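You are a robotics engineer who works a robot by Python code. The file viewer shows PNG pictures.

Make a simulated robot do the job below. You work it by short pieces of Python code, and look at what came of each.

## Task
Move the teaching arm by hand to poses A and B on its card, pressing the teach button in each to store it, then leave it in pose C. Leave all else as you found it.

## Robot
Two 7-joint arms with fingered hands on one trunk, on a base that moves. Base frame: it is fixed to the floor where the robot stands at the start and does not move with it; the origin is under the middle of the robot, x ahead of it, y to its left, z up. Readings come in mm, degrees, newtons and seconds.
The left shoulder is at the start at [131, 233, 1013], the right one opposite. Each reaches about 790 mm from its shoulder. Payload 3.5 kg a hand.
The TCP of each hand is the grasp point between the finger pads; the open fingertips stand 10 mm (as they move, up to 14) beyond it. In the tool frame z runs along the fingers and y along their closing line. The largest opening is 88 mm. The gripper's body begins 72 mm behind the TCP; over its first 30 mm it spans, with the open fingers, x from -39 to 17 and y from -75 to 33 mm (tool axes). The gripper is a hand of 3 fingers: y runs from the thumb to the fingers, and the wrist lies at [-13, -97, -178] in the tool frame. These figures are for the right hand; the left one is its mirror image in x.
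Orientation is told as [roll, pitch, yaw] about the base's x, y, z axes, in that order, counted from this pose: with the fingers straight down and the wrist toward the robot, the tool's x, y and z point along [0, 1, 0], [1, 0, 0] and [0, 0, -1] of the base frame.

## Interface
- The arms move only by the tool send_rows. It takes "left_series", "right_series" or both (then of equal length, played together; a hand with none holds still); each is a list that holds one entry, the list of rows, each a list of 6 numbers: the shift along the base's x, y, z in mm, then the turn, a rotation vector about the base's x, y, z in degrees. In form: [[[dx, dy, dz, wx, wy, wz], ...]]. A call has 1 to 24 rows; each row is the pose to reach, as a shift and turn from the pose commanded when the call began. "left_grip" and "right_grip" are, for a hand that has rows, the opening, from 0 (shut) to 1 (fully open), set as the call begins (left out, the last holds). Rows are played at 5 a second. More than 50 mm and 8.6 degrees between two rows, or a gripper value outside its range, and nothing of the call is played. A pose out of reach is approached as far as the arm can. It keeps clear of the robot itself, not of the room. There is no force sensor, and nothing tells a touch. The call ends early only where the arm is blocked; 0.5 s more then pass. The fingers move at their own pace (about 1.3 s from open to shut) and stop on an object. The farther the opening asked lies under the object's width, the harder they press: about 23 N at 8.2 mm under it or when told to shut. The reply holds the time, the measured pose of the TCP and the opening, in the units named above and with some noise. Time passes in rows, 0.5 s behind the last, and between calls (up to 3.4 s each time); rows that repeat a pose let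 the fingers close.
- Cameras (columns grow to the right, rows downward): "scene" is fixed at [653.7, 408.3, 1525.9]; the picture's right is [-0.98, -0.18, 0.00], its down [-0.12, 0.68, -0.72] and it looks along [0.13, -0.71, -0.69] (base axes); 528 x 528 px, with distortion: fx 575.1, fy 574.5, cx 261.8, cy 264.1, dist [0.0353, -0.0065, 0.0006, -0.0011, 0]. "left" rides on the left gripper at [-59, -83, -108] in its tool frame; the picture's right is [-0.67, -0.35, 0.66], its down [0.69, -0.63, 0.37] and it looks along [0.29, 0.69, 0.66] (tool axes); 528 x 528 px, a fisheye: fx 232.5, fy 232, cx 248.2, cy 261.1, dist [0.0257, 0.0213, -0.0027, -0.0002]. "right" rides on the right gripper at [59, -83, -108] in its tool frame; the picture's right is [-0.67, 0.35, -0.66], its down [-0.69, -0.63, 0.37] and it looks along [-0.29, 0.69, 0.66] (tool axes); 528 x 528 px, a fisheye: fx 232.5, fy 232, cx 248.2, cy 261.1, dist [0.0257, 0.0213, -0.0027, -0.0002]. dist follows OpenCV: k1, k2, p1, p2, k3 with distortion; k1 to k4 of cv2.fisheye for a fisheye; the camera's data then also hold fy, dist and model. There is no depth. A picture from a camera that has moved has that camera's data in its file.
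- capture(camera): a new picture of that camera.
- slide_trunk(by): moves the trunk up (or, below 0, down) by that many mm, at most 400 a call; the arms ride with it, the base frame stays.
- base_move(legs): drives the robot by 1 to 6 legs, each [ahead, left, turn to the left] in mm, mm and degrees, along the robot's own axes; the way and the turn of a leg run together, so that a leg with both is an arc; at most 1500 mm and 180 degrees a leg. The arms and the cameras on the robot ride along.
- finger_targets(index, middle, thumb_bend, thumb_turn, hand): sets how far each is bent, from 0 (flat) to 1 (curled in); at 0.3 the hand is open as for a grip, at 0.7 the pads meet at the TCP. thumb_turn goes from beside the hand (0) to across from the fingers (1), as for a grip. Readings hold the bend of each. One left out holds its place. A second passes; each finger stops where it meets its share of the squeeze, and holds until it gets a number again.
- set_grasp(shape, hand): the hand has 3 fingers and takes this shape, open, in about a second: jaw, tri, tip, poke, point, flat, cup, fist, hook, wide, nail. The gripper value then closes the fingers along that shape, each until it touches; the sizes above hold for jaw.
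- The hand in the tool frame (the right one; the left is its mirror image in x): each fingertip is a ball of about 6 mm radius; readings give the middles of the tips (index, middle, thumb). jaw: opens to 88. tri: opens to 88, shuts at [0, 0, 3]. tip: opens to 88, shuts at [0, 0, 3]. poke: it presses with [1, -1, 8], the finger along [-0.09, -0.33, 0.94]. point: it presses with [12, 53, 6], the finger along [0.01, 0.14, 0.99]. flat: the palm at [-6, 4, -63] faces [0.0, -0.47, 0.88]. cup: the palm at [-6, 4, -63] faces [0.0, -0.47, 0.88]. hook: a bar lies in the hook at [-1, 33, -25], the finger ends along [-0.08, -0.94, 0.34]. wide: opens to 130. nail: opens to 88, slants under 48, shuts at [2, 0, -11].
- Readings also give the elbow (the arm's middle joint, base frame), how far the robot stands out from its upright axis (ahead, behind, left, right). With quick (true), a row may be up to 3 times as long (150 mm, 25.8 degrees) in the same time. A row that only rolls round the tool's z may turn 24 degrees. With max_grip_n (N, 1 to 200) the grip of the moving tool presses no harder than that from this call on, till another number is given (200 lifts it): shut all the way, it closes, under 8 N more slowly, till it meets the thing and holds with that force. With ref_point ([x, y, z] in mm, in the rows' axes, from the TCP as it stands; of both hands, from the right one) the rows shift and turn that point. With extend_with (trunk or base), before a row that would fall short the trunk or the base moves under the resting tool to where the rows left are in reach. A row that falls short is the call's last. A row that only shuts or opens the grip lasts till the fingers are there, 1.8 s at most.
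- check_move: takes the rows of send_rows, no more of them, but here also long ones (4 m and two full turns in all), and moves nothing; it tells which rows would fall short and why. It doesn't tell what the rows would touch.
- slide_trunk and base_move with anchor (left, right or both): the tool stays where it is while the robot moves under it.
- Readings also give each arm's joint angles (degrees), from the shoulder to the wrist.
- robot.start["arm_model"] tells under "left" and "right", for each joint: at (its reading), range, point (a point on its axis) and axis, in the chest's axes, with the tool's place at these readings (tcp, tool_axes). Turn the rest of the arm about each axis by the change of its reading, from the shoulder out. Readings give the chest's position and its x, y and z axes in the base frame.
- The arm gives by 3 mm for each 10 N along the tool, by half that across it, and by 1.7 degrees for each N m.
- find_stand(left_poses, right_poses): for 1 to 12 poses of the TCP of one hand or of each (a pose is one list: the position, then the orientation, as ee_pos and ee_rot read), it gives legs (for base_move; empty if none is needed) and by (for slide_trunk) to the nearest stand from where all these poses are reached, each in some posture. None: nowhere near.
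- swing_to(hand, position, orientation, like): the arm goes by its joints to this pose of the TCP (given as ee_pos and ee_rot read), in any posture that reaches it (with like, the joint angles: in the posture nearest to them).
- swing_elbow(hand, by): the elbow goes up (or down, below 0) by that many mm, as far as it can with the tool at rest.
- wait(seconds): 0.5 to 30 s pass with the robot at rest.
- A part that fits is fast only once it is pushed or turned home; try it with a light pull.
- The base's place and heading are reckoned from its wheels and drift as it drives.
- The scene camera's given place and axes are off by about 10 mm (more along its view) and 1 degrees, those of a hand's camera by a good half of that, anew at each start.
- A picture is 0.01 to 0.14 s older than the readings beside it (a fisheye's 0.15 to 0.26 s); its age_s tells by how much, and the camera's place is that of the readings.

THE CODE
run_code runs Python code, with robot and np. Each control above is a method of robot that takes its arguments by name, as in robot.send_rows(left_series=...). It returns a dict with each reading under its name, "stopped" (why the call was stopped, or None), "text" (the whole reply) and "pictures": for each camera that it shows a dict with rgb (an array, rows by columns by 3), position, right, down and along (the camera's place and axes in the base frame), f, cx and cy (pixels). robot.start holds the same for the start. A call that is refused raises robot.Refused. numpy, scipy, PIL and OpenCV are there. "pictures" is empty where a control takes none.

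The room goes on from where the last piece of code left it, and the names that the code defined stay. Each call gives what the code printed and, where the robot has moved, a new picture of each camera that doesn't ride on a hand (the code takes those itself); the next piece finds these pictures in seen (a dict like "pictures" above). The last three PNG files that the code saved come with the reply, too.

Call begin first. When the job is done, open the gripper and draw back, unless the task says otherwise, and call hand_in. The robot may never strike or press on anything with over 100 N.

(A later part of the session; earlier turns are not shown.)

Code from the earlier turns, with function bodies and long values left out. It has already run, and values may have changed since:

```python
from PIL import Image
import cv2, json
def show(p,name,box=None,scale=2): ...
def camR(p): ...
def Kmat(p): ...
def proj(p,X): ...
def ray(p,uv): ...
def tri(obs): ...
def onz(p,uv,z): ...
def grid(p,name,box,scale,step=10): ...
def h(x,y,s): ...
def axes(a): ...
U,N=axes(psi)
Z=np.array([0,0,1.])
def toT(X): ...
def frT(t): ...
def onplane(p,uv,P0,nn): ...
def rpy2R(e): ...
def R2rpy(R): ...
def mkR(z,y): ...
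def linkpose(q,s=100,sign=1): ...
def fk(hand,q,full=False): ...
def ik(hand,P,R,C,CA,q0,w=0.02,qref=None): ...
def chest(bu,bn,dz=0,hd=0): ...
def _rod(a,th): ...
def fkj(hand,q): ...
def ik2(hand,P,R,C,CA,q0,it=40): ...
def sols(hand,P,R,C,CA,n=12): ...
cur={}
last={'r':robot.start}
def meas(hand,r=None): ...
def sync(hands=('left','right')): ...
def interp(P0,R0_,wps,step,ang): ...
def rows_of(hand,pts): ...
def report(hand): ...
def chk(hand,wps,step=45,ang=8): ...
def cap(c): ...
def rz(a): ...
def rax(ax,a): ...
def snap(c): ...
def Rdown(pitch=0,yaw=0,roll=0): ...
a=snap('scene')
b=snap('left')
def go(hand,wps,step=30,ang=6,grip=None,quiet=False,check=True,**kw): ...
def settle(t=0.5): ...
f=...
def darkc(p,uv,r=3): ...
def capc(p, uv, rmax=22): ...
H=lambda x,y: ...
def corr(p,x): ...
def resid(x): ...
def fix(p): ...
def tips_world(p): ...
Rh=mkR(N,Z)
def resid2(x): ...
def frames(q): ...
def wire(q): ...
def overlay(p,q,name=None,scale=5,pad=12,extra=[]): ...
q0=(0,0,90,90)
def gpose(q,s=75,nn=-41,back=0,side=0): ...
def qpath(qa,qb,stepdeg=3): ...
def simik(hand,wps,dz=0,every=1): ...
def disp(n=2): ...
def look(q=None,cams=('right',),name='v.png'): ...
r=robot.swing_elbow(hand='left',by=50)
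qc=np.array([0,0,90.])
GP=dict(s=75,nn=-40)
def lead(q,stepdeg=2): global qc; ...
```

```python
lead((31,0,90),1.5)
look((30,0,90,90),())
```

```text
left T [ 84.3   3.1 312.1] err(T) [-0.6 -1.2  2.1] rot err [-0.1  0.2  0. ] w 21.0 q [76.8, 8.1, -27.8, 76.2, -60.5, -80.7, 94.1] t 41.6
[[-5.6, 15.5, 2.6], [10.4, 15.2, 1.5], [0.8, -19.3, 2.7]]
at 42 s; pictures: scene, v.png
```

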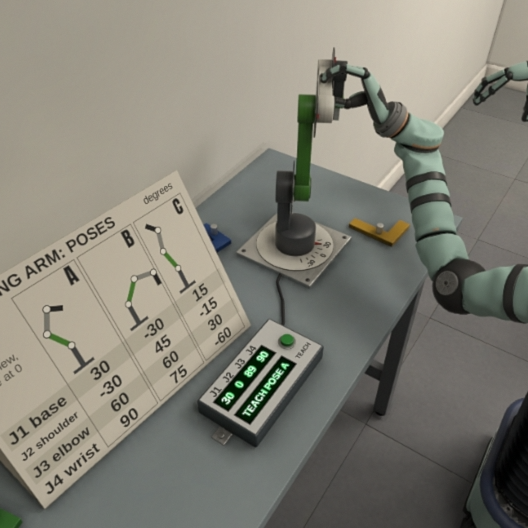

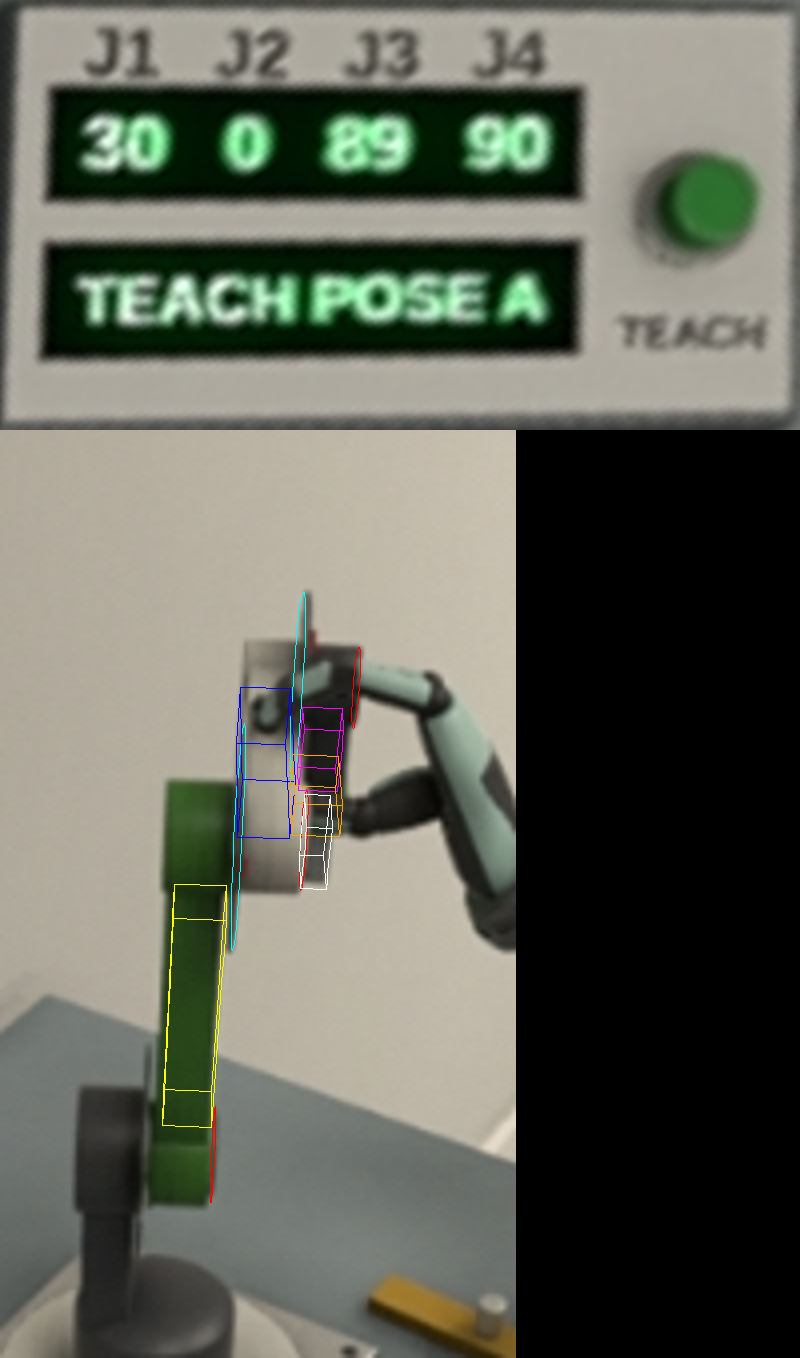

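```python
lead((30.3,-15,75),2)
look((30,-15,75,90),('left',))
```

```text
left T [ 40.9 -23.8 344.4] err(T) [ 0.4 -1.1  2.4] rot err [0.1 0.3 0. ] w 19.6 q [77.7, 2.6, -17.7, 77.9, -64.1, -92.0, 118.5] t 45.1
[[-4.6, 14.9, 3.7], [8.9, 16.2, 2.5], [0.8, -19.3, 2.7]]
at 45 s; pictures: scene, v.png, l.png
```

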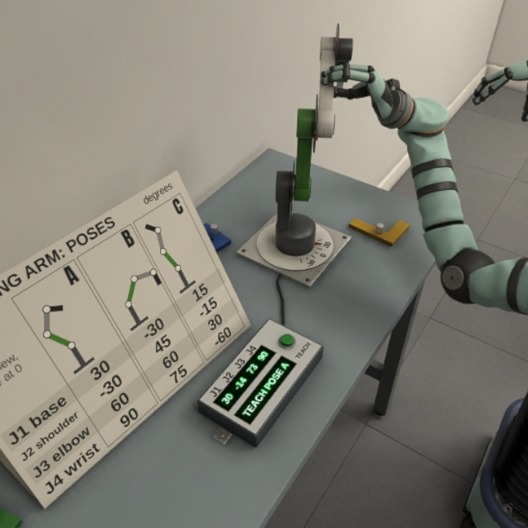

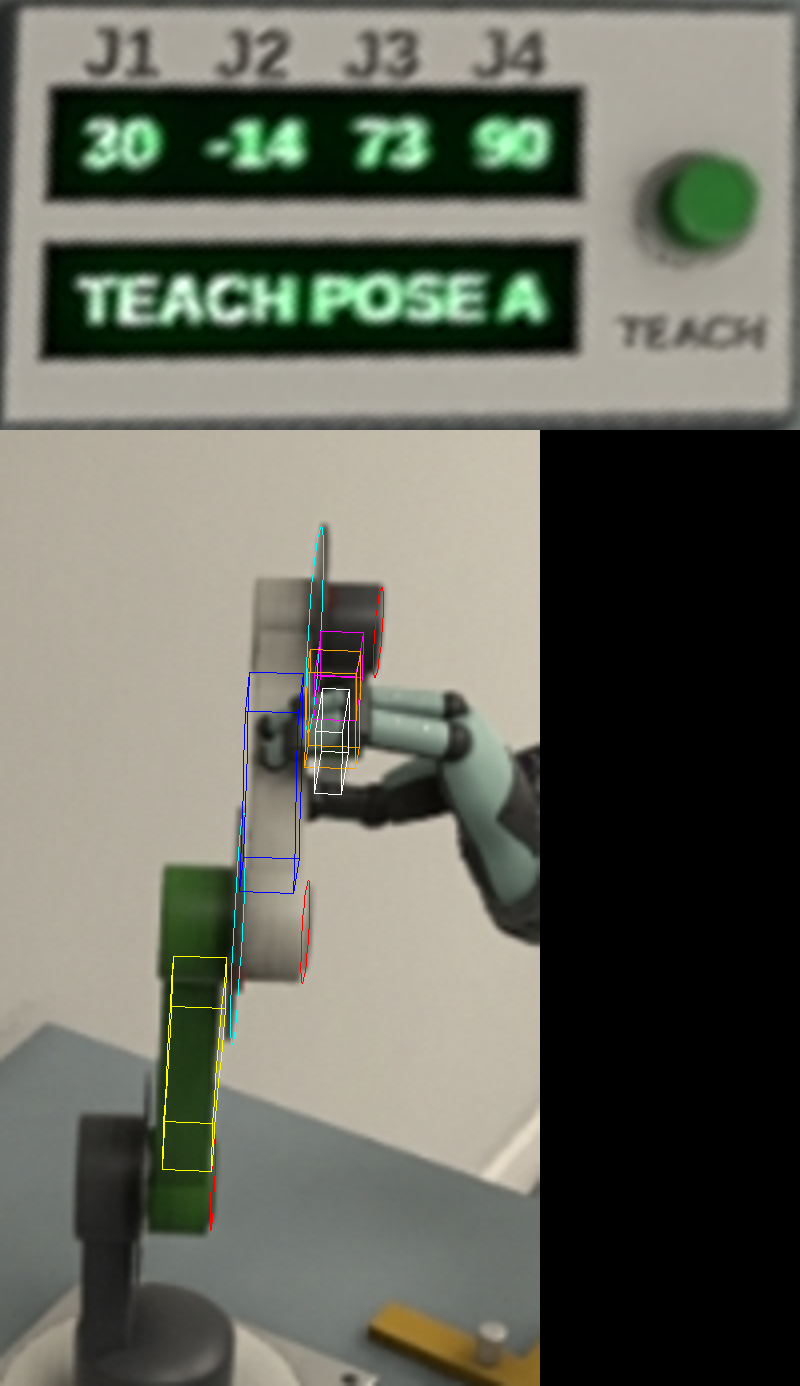

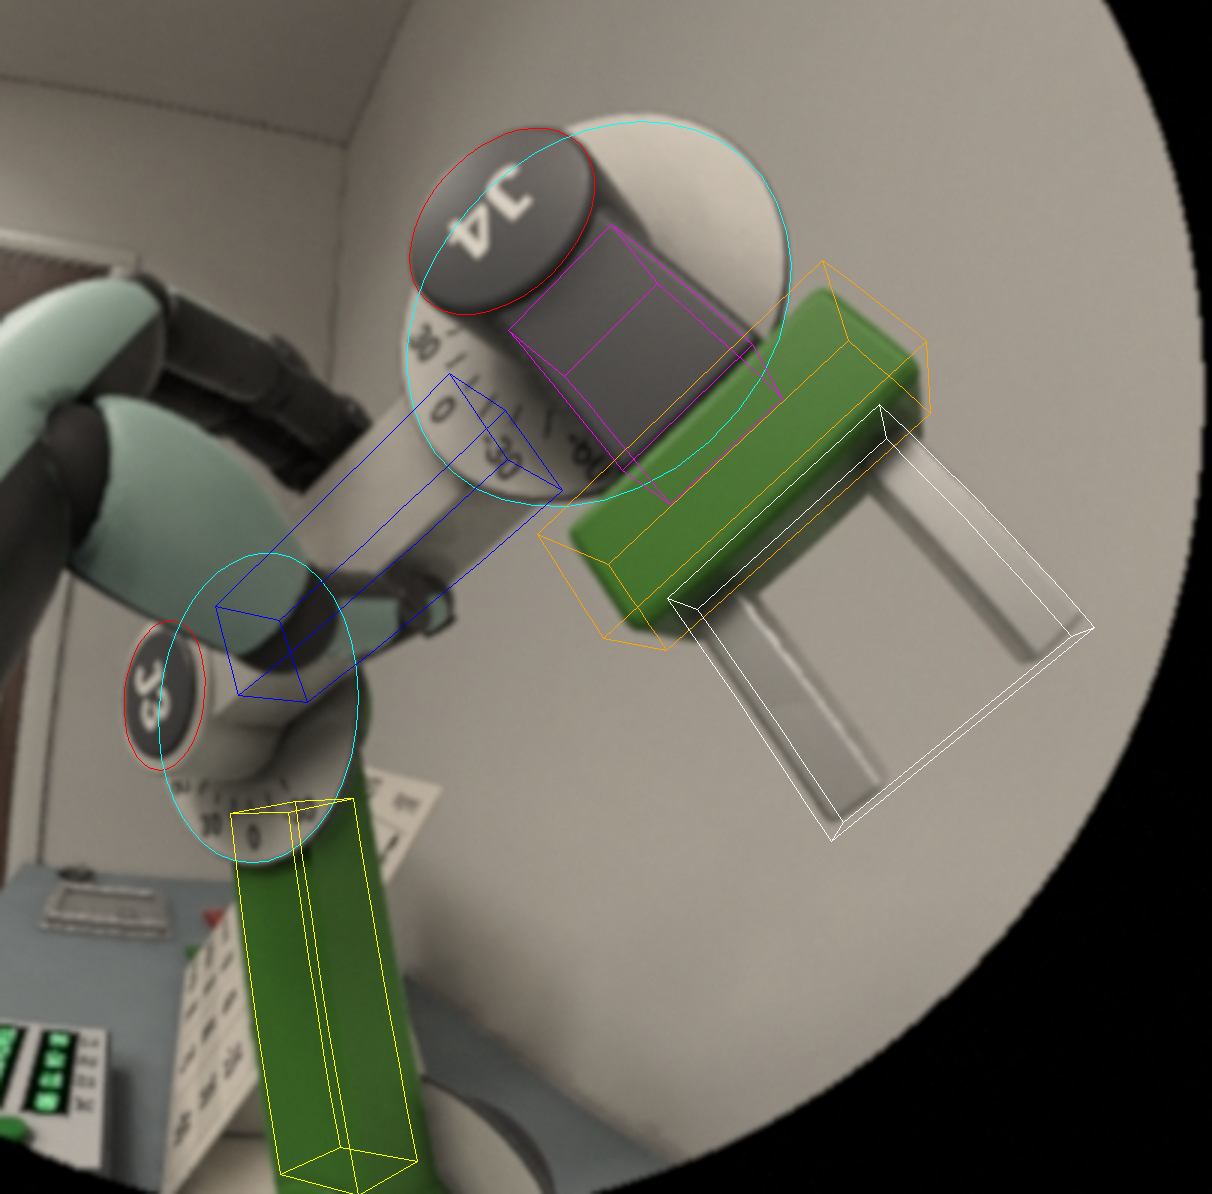

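```python
lead((30.3,-31,62.5),2)
look((30,-30,60,90),())
```

```text
left T [-15.7 -55.8 352.1] err(T) [1.5 0.5 1. ] rot err [-0.   0.2  0.2] w 19.0 q [77.4, -1.2, -8.2, 84.9, -61.1, -102.3, 138.0] t 48.4
[[-6.1, 14.6, 2.9], [7.9, 15.9, 3.6], [0.8, -19.3, 2.7]]
at 48 s; pictures: scene, v.png
```

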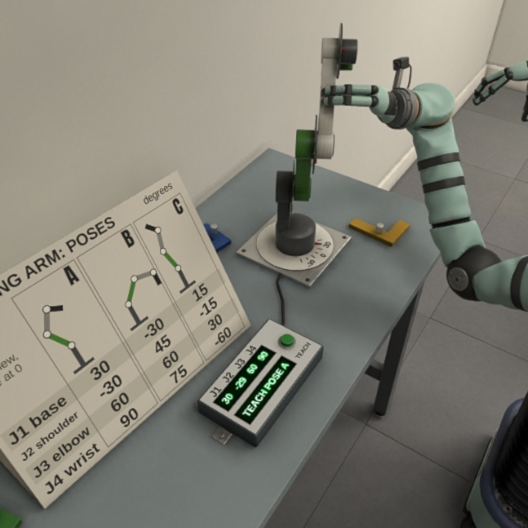

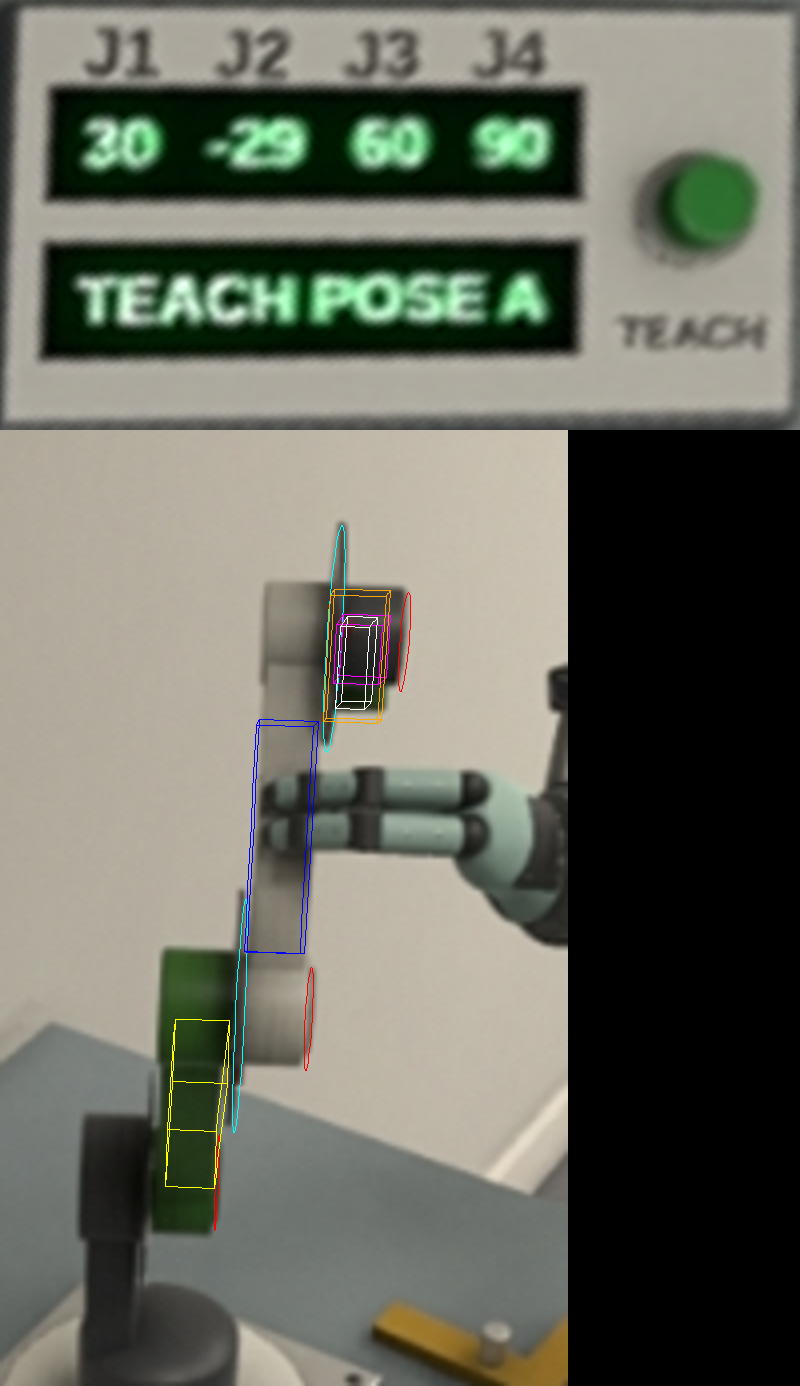

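```python
lead((30.3,-31.8,62.7),1)
D1=disp()
go('left',[cur['left']]*2,grip=0.6)
D2=disp()
W=Image.new('RGB',(800,860));W.paste(D1,(0,0));W.paste(D2,(0,430));W.save('v.png')
```

```text
left T [-20.6 -58.  352.2] err(T) [-1.3 -0.3  1.9] rot err [-0.   0.3  0.1] w 19.0 q [77.0, -1.4, -7.9, 85.6, -61.0, -102.4, 138.1] t 48.9
[[-6.1, 14.6, 2.9], [7.9, 15.9, 3.6], [0.8, -19.3, 2.7]]
left T [-19.1 -59.  353.9] err(T) [ 0.3 -1.4  3.6] rot err [0.2 0.3 0.3] w 52.1 q [77.0, -1.3, -8.0, 85.5, -61.1, -102.4, 137.9] t 50.5
at 51 s; pictures: scene, v.png
```

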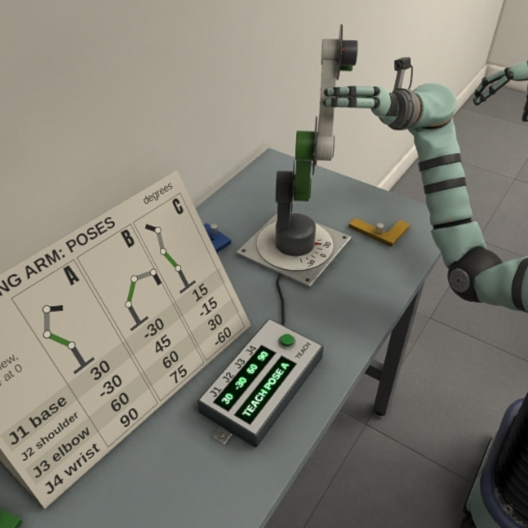

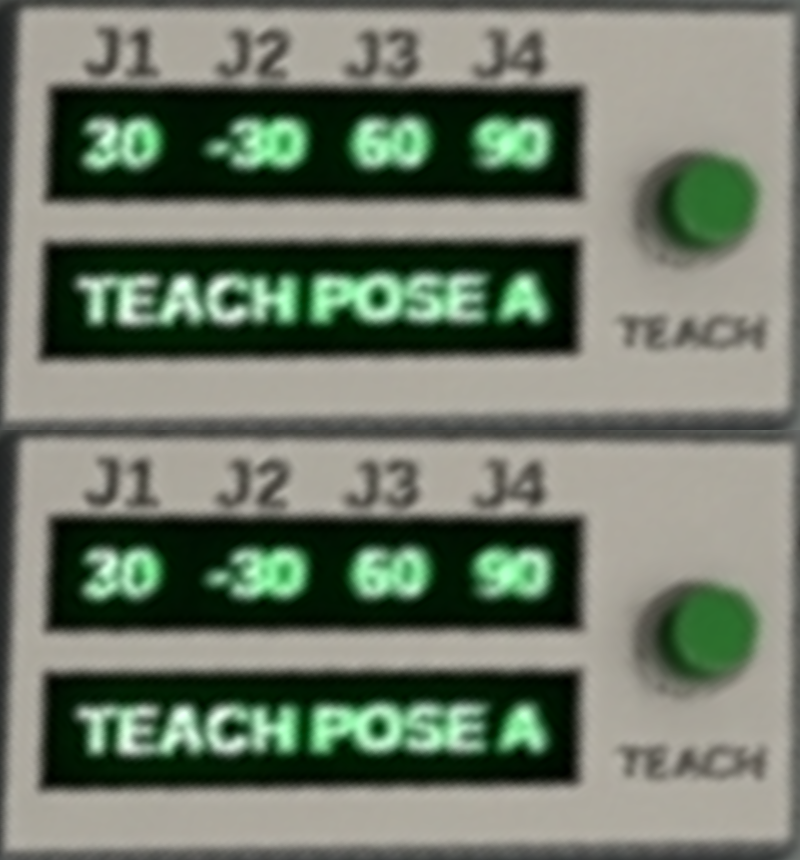

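```python
P,R=cur['left']
go('left',[(P-R[:,2]*110,R)],step=20)
Rp=Rdown(19,0)
wp=[(frT((-80,-190,340)),Rh),(frT((-180,-200,280)),Rdown(60)),(frT((-238,-170,170)),Rdown(25)),(frT((-238,-135,110)),Rp)]
simik('left',interp(*cur['left'],wp,50,12))
chk('left',wp)
```

```text
left T [  35.6 -153.8  353.4] err(T) [-0.6 -1.1  3.1] rot err [0.2 0.3 0.3] w 52.1 q [74.3, -1.1, -24.8, 100.4, -51.4, -124.4, 136.3] t 52.3
[  17. -159.  349.] [  69.    8.  -30.  110.  -48. -118.  128.] err 0.0 marg 31 elbow [ -42. -364.   71.]
[  -3. -165.  347.] [  65.   19.  -32.  120.  -43. -111.  119.] err 0.0 marg 24 elbow [-100. -370.   63.]
[ -22. -171.  345.] [  60.   29.  -32.  129.  -37. -103.  112.] err 0.0 marg 15 elbow [-160. -385.   63.]
[ -41. -178.  343.] [ 55.  41. -29. 136. -31. -95. 107.] err 0.0 marg 8 elbow [-221. -410.   75.]
[ -61. -184.  342.] [ 48.  54. -23. 141. -24. -85. 104.] err 0.0 marg 3 elbow [-281. -446.  101.]
[ -80. -190.  340.] [ 39.  68. -14. 143. -21. -72. 106.] err 0.0 marg 1 elbow [-334. -495.  145.]
[-113. -193.  320.] [ 28.  76.  -1. 144.  -7. -70. 106.] err 12.9 marg 0 elbow [-359. -539.  175.]
[-147. -197.  300.] [ 11.  83.  17. 144.   5. -63. 107.] err 4.6 marg 0 elbow [-374. -584.  215.]
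[-180. -200.  280.] [ -8.  86.  36. 141.  17. -54. 100.] err 0.0 marg 3 elbow [-378. -622.  241.]
[-199. -190.  243.] [-15.  90.  41. 136.  30. -49.  92.] err 0.0 marg 8 elbow [-378. -625.  266.]
[-219. -180.  207.] [-21.  94.  43. 129.  45. -45.  81.] err 0.0 marg 15 elbow [-375. -617.  291.]
[-238. -170.  170.] [-23. 101.  42. 120.  62. -42.  69.] err 0.0 marg 24 elbow [-370. -598.  315.]
[-238. -153.  140.] [-20. 109.  32. 116.  57. -35.  75.] err 0.0 marg 28 elbow [-359. -570.  340.]
[-238. -135.  110.] [-25. 120.  26. 110.  47. -26.  88.] err 0.0 marg 27 elbow [-337. -533.  372.]
left hand would fall short: row 10, 11, 12, 13 (row 10: joint 4 at its end (1 is at the shoulder); short by 19.0 mm and 5.0 degrees; another posture of the arm reaches the last pose; with extend_with the robot looks for a place from which the rows are in reach)
left fingertips at the last pose, as now bent (base frame): [[736.0, -200.0, 861.0], [741.0, -187.0, 861.0], [680.0, -171.0, 840.0]]
at 52 s; pictures: scene
```

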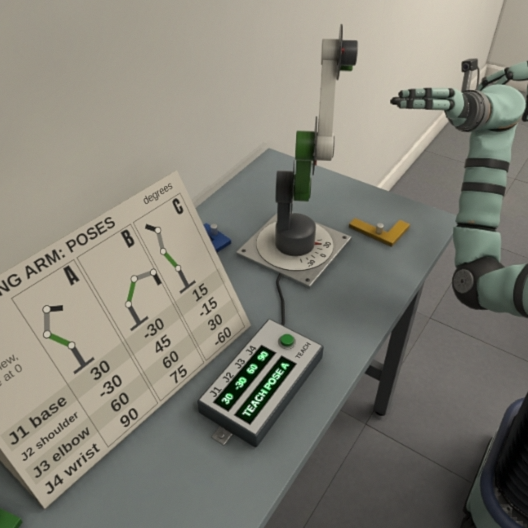

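```python
wp=[(frT((-80,-175,330)),Rh),(frT((-220,-170,310)),Rh),(frT((-290,-170,220)),Rdown(20)),(frT((-238,-135,110)),Rp)]
simik('left',interp(*cur['left'],wp,50,12),every=2)
chk('left',wp)
```

```text
[  17. -156.  347.] [  69.    8.  -30.  109.  -48. -118.  128.] err 0.0 marg 31 elbow [ -42. -364.   71.]
[ -22. -164.  340.] [  60.   29.  -32.  127.  -38. -103.  113.] err 0.0 marg 17 elbow [-161. -386.   63.]
[ -61. -171.  333.] [ 49.  54. -25. 138. -27. -84. 107.] err 0.0 marg 6 elbow [-282. -445.  102.]
[-127. -173.  323.] [ 28.  73.  -7. 137. -30. -64. 117.] err 0.0 marg 7 elbow [-353. -535.  160.]
[-220. -170.  310.] [  9.  71.  14. 127. -48. -44. 132.] err 0.0 marg 17 elbow [-362. -601.  153.]
[-243. -170.  280.] [-13.  85.  34. 128. -11. -37. 114.] err 0.0 marg 16 elbow [-378. -635.  239.]
[-267. -170.  250.] [-37.  93.  60. 121.  40. -31.  77.] err 0.0 marg 23 elbow [-373. -638.  306.]
[-290. -170.  220.] [-31. 101.  59. 108.  93. -49.  42.] err 0.0 marg 35 elbow [-368. -604.  324.]
[-255. -147.  147.] [-25. 110.  37. 111.  69. -35.  63.] err 0.0 marg 33 elbow [-358. -568.  344.]
[-238. -135.  110.] [-28. 119.  31. 110.  49. -27.  86.] err 0.0 marg 28 elbow [-339. -534.  368.]
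every row is in reach
left fingertips at the last pose, as now bent (base frame): [[736.0, -200.0, 861.0], [741.0, -187.0, 861.0], [680.0, -171.0, 840.0]]
at 52 s; pictures: scene
```

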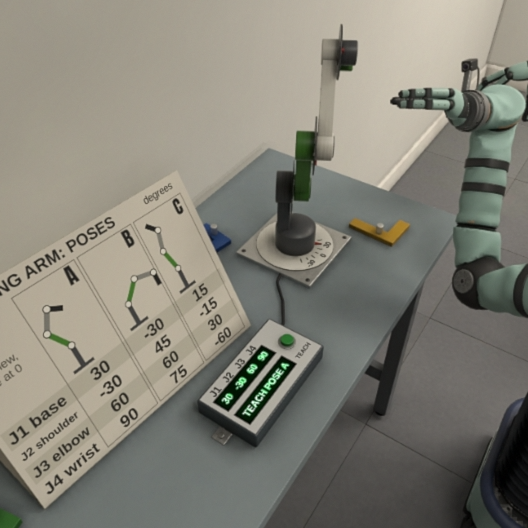

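```python
ok=go('left',wp[:3],step=30,ang=7)
if ok:
    last['r']=robot.set_grasp(shape='poke',hand='left'); print(last['r']['left_fingertips'],last['r']['left_grip_width'])
    ok=go('left',wp[3:],step=20)
    settle(); pb=snap('left'); show(pb,'l.png'); print(last['r']['text'])
    disp().save('v.png')
```

```text
left T [-293.9 -173.4  221.8] err(T) [-3.9 -3.4  1.8] rot err [ 0.1  0.1 -0.1] w 52.1 q [-58.1, 101.4, 82.7, 107.0, 93.5, -43.7, 40.0] t 58.6
[[-1.2, 3.3, 3.4], [7.1, -2.4, -37.0], [-10.0, 1.8, -30.7]] 0.0
left T [-239.5 -136.7  111.6] err(T) [-1.5 -1.7  1.6] rot err [ 0.1 -0.2 -0.1] w 0.0 q [-58.0, 115.4, 62.8, 108.7, 52.5, -30.9, 78.0] t 62.1
time: 62.6
left_ee_pos: [708.8, -181.2, 854.1]
left_ee_rot: [0.2, -19.2, -23.5]
left_grip_width: 0.0
left_shape: poke
left_bend: [0.72, 0.93, 1.0, 1.0]
left_fingertips: [[-3.5, -2.9, 1.2], [7.1, -2.9, -39.0], [-4.9, -2.7, -34.5]]
left_joint angles: [-57.9, 115.1, 62.9, 109.0, 52.7, -31.0, 77.8]
left_elbow: [381.7, 78.6, 1091.5]
right_ee_pos: [372.0, -681.9, 963.8]
right_ee_rot: [-0.1, -15.0, -3.2]
right_grip_width: 87.5
right_shape: jaw
right_bend: [0.3, 0.3, 0.3, 0.97]
right_fingertips: [[5.2, 49.6, 2.3], [-8.8, 50.1, 3.0], [-0.1, -50.4, 1.5]]
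right_joint angles: [64.7, 84.5, -12.4, 142.3, -137.1, 93.9, -152.5]
right_elbow: [55.0, -887.8, 1012.7]
trunk travel left (down, up): [-98.0, 357.0]
robot x, y, heading: [9.2, -322.1, -22.7]
stands out: [622.0, 260.0, 586.0, 574.0]
chest position: [75.0, -349.2, 1007.4]
chest axes: [[0.8717, -0.3616, -0.3307], [0.3831, 0.9237, -0.0003], [0.3056, -0.1264, 0.9437]]
at 63 s; pictures: scene, l.png, v.png
```

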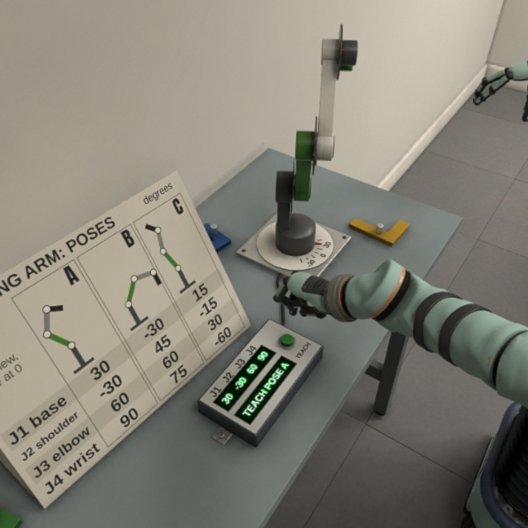

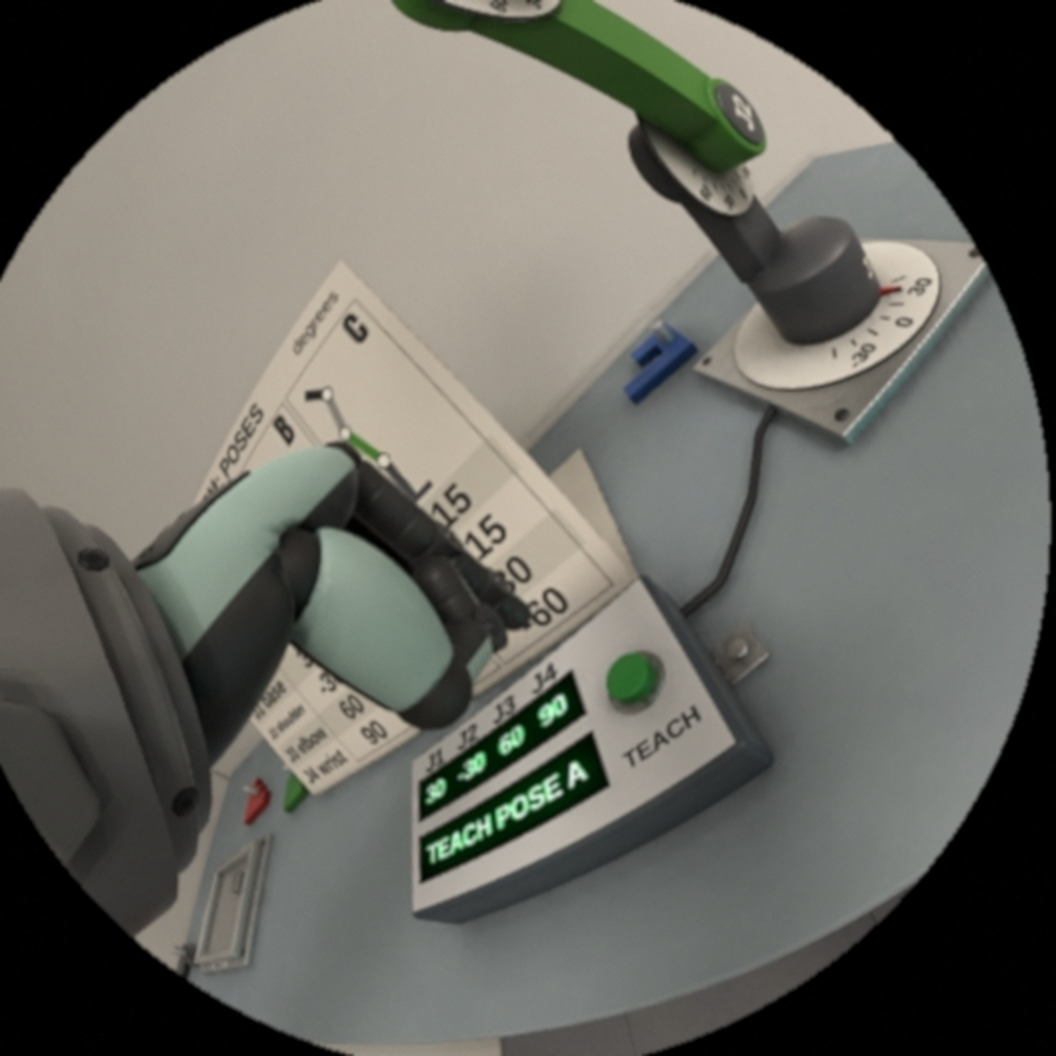

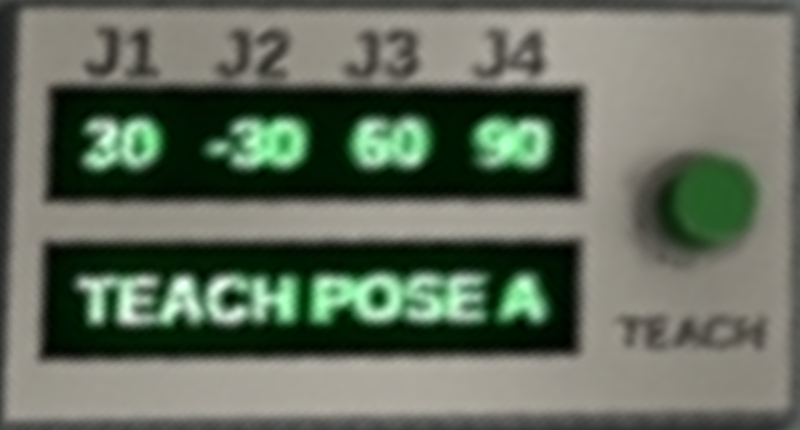

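```python
Xb,e_=tri([(fix(pb),H(629,680)),(fix(f),H(662,470)),(fix(a),h(717,850,2.5)),(fix(b),H(395,744))]); print(toT(Xb),e_)
sync(['left'])
tipl=np.array(last['r']['left_fingertips'][0])
def tip_pose(X,dz): return (X+Z*(6+dz)-Rp@tipl,Rp)
go('left',[tip_pose(Xb,8)],step=15); settle()
P,R=meas('left'); print('tip',toT(P+R@np.array(last['r']['left_fingertips'][0])))
pb2=snap('left'); show(pb2,'l.png',(190,240,350,400),6); s_=snap('scene'); show(s_,'s.png',(230,280,350,400),7)
```

```text
[-238.62 -129.92   39.3 ] [array([ 0.1, -3.1]), array([-0.5,  1.2]), array([0.7, 0.7]), array([-0. ,  0.2])]
left T [-240.5 -127.6   55.6] err(T) [ 1.6 -0.1  0.2] rot err [ 0.   0.3 -0.1] w 0.0 q [-61.7, 122.9, 54.5, 104.0, 26.6, -25.1, 103.5] t 63.9
tip [-236.66 -129.52   53.24]
at 64 s; pictures: scene, l.png, s.png
```

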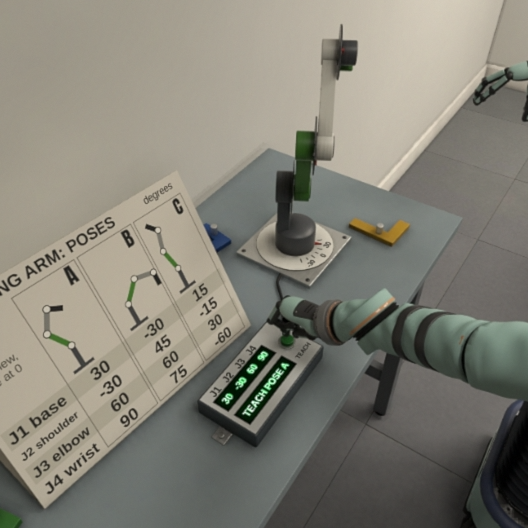

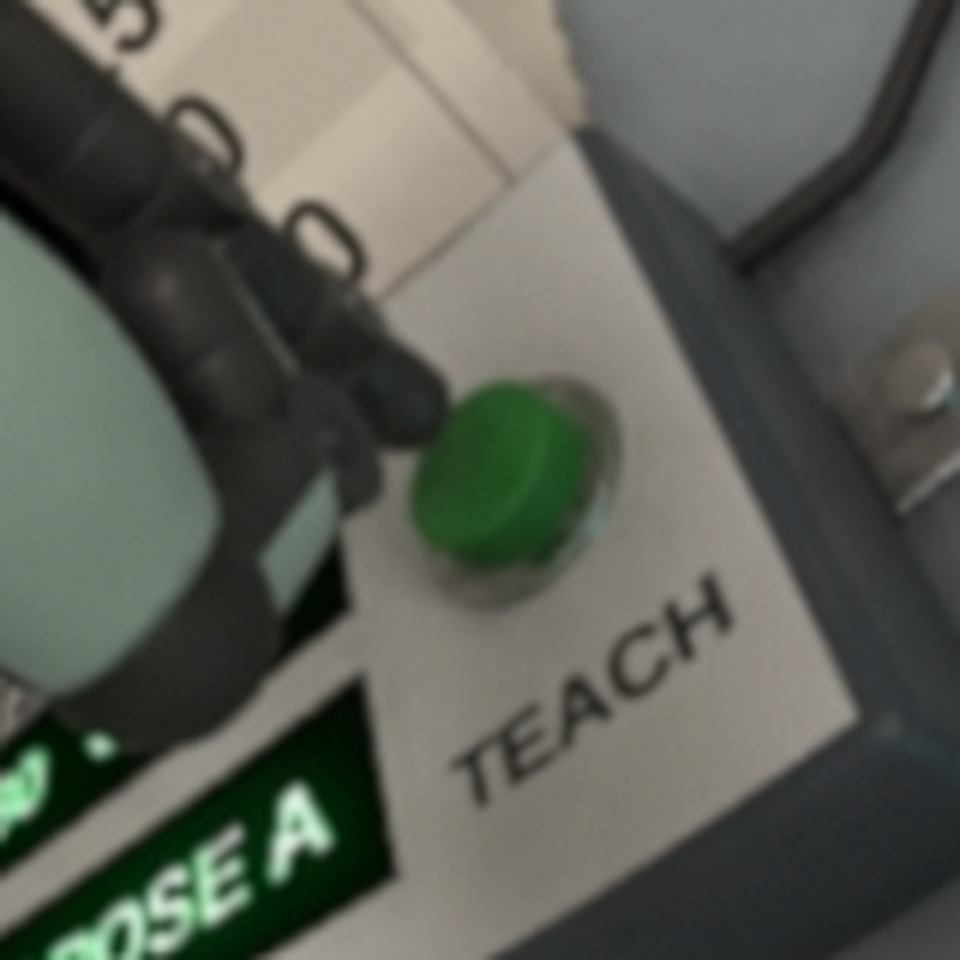

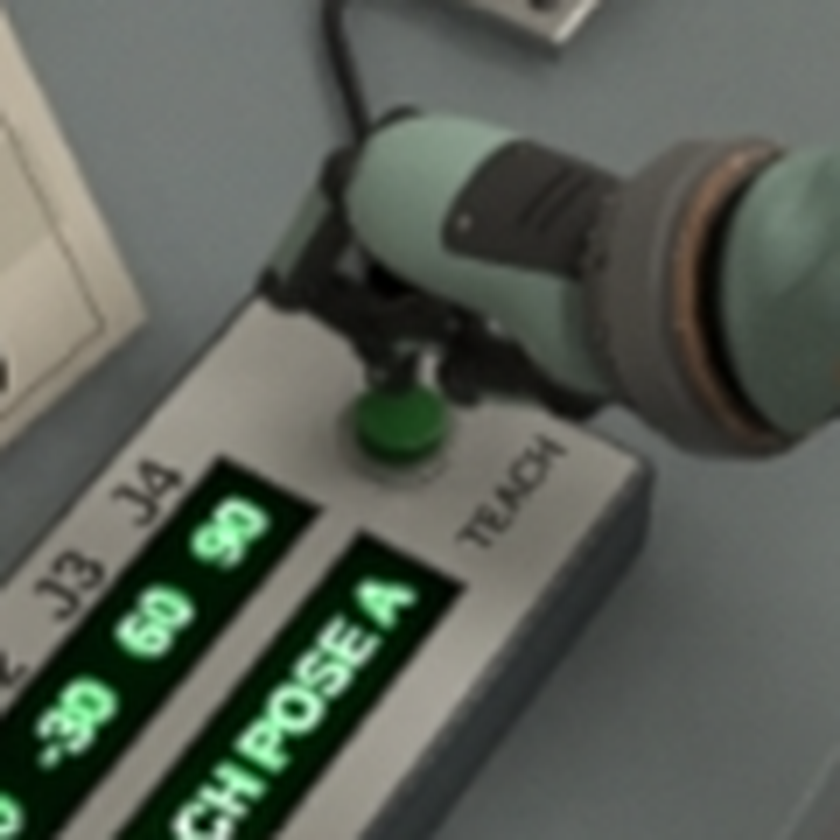

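```python
def stack(ims,name):
    W=Image.new('RGB',(800,430*len(ims)))
    for i,m in enumerate(ims): W.paste(m,(0,430*i))
    W.save(name)
Xb2=Xb-1.5*U
go('left',[tip_pose(Xb2,-5)],step=2.5)
print(last['r']['left_fingertips'])
D1=disp(1); pb3=snap('left'); show(pb3,'l.png',(150,240,350,440),5)
go('left',[tip_pose(Xb2,25)],step=10)
D2=disp(); stack([D1,D2],'v.png')
```

```text
left T [-242.1 -127.5   45.2] err(T) [1.6 0.  2.8] rot err [-0.1  0.  -0.1] w 0.0 q [-56.0, 125.6, 45.2, 103.3, 16.4, -24.0, 116.0] t 66.0
[[-2.3, -1.5, 2.0], [7.1, -2.9, -39.0], [-4.9, -2.7, -34.5]]
left T [-242.3 -126.4   72.5] err(T) [1.3 1.1 0.1] rot err [-0.1  0.3 -0.2] w 0.0 q [-44.5, 124.3, 37.9, 105.1, 28.4, -23.2, 105.1] t 67.8
at 68 s; pictures: scene, l.png, v.png
```

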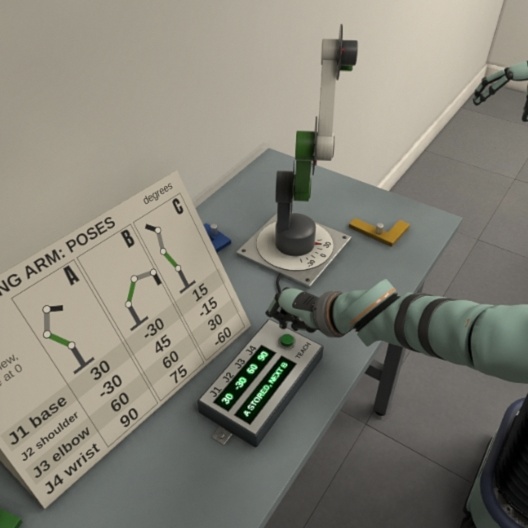

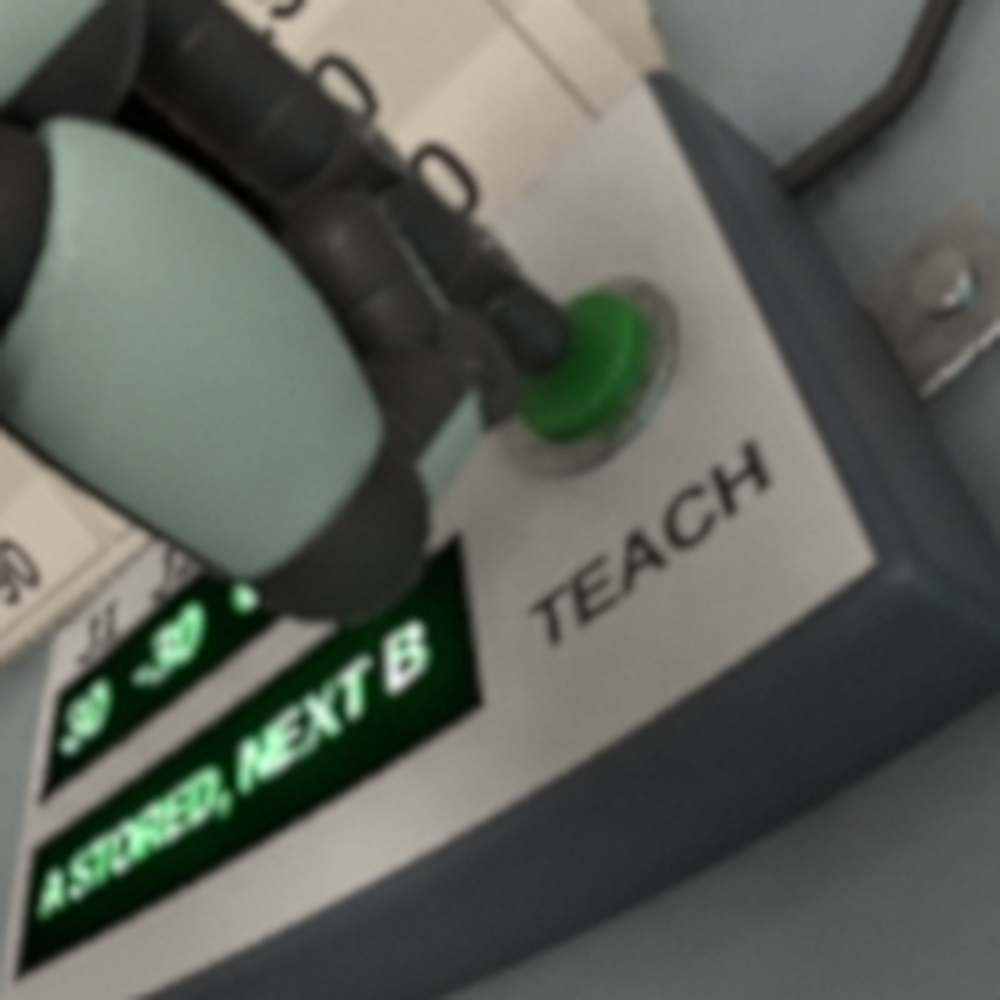

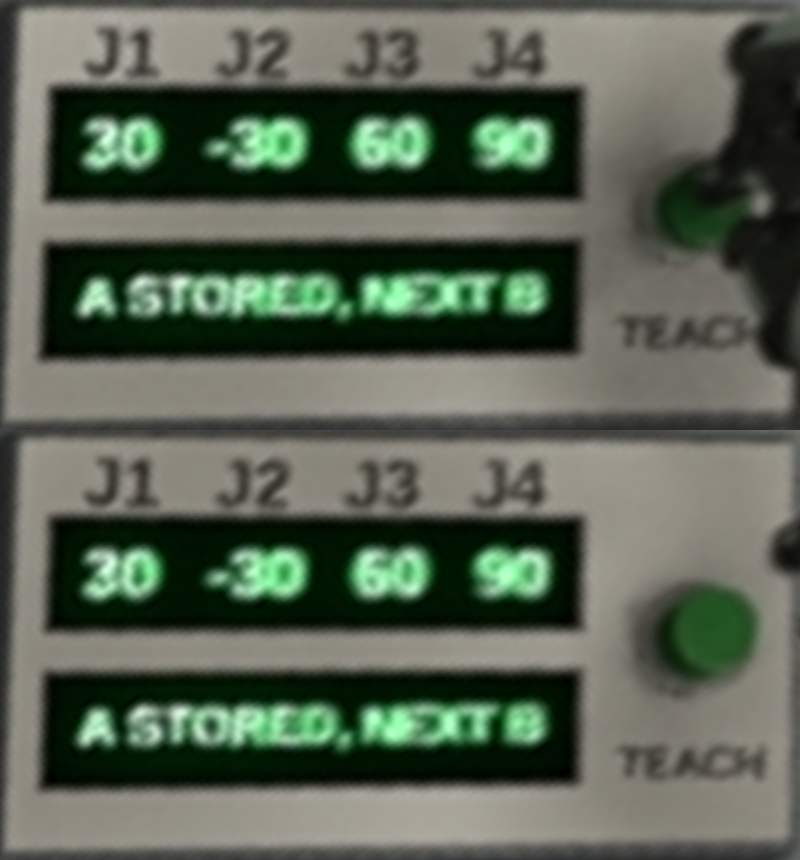

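```python
def kpose(q,delta=25,nn=-71,back=0,off=(0,0)):
    n,J,d,e=frames(q); dl=np.radians(delta); y=e[2]*np.cos(dl)-d[2]*np.sin(dl); R=mkR(n,y)
    return J[2]+(nn-back)*n+R[:,0]*off[0]+R[:,1]*off[1],R
qA=(30,-30,60,90);qB=(-30,45,60,75);qC=(15,-15,30,-60)
wret=[(frT((-250,-145,130)),Rp),(frT((-290,-170,220)),Rdown(20)),(frT((-220,-170,310)),Rh),(frT((-80,-180,370)),Rh),kpose(qA,back=90),kpose(qA)]
seq=[qA,(30,5,75,75),(-30,5,75,75),qB,(-30,5,75,30),(15,5,75,0),qC]
wps=interp(*cur['left'],wret,60,15)
for qa,qb in zip(seq,seq[1:]): wps+=[kpose(q) for q in qpath(qa,qb,20)]
simik('left',wps,every=2)
chk('left',wret+[kpose(q) for qa,qb in zip(seq[:4],seq[1:4]) for q in qpath(qa,qb,20)])
```

```text
[-247. -136.  101.] [-29. 120.  28. 109.  41. -24.  92.] err 0.0 marg 27 elbow [-339. -531.  375.]
[-270. -158.  175.] [ -1.  99.  25. 112.  81. -48.  51.] err 0.0 marg 32 elbow [-374. -585.  302.]
[-276. -170.  238.] [ -0.  84.  38. 119.  73. -53.  49.] err 0.0 marg 25 elbow [-380. -610.  237.]
[-248. -170.  274.] [ 10.  62.  31. 129.  35. -40.  54.] err 0.0 marg 15 elbow [-349. -606.  122.]
[-220. -170.  310.] [ 22.  36.  25. 128.   2. -15.  44.] err 0.0 marg 16 elbow [-256. -562.   16.]
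[-127. -177.  350.] [ 34.  31.  13. 139.  -0. -38.  46.] err 0.0 marg 5 elbow [-221. -500.   14.]
[ -29. -168.  383.] [ 52.  19.  -8. 138. -20. -63.  46.] err 0.0 marg 6 elbow [-132. -414.   31.]
[  72. -144.  410.] [ 72.   7. -27. 115. -46. -84.  54.] err 0.0 marg 29 elbow [ -33. -356.   88.]
[ 27. -66. 410.] [ 75.  18. -23. 104. -41. -79.  65.] err 0.0 marg 40 elbow [ -86. -336.  116.]
[167.  14. 334.] [ 88.  15. -42.  77. -31. -73.  51.] err 0.0 marg 38 elbow [ -42. -314.  168.]
[137. -96. 334.] [ 72.  45. -39. 117. -17. -41.  50.] err 0.0 marg 27 elbow [-215. -356.  154.]
[ 144. -165.  289.] [ 64.  56. -37. 123. -32. -11.  51.] err 0.0 marg 21 elbow [-269. -397.  154.]
[ 164. -177.  260.] [ 58.  48. -37. 124. -36. -13.  51.] err 0.0 marg 20 elbow [-245. -404.  108.]
[ 121. -152.  314.] [ 51.  33. -23. 124. -27. -22.  64.] err 0.0 marg 20 elbow [-194. -419.   51.]
[ 128. -108.  334.] [ 55.   5. -20. 115. -44. -44.  79.] err 0.0 marg 28 elbow [ -52. -415.   23.]
[165. -29. 334.] [ 81. -11. -19.  65. -69. -89. 132.] err 0.0 marg 12 elbow [  62. -366.  127.]
[135. -37. 377.] [  94.  -14.   -8.   60.  -52. -110.  162.] err 0.0 marg 9 elbow [  91. -358.  184.]
[ 93. -49. 412.] [ 106.  -23.   24.   64.  -60. -108.  172.] err 30.6 marg 0 elbow [ 130. -375.  232.]
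[ 41. -62. 434.] [ 126.  -23.   59.   78.  -64. -100.  172.] err 88.6 marg 0 elbow [ 141. -382.  308.]
[ 13. -70. 440.] [142. -23.  85.  86. -70. -89. 172.] err 85.5 marg 0 elbow [ 153. -411.  367.]
every row is in reach
left fingertips at the last pose, as now bent (base frame): [[499.0, -553.0, 966.0], [479.0, -515.0, 973.0], [478.0, -522.0, 962.0]]
at 68 s; pictures: scene
```

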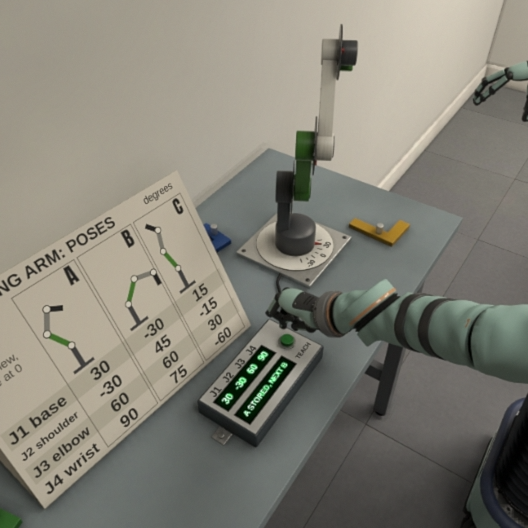

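```python
ok=go('left',wret[:2],step=25)
if ok:
    last['r']=robot.set_grasp(shape='jaw',hand='left')
    ok=go('left',wret[2:5],step=30,ang=7,grip=0.7)
if ok:
    settle(); sync(['left']); go('left',[kpose(qA,back=40)],step=15); settle()
    look(qA,('left',))
print(last['r']['left_elbow'],last['r']['left_fingertips'])
```

```text
left T [-291.9 -170.1  220.8] err(T) [-1.9 -0.1  0.8] rot err [-0.2  0.2  0.2] w 0.0 q [19.0, 146.8, -28.5, 110.1, 53.6, 7.2, 83.5] t 69.9
left T [  75.1 -140.6  408. ] err(T) [ 3.2  3.9 -1.8] rot err [ 0.   0.3 -0.2] w 62.4 q [107.7, 42.1, -68.5, 116.3, 27.2, -151.6, 123.0] t 76.5
left T [  43.5 -102.4  410.2] err(T) [-3.3 -1.3  0.4] rot err [-0.2 -0.2  0.2] w 62.4 q [110.1, 48.5, -73.5, 112.2, 23.7, -140.5, 124.3] t 78.2
[516.2, -177.8, 1058.9] [[-5.4, 37.7, 2.9], [9.5, 37.9, 2.4], [-0.2, -37.0, 3.0]]
at 79 s; pictures: scene, v.png, l.png
```

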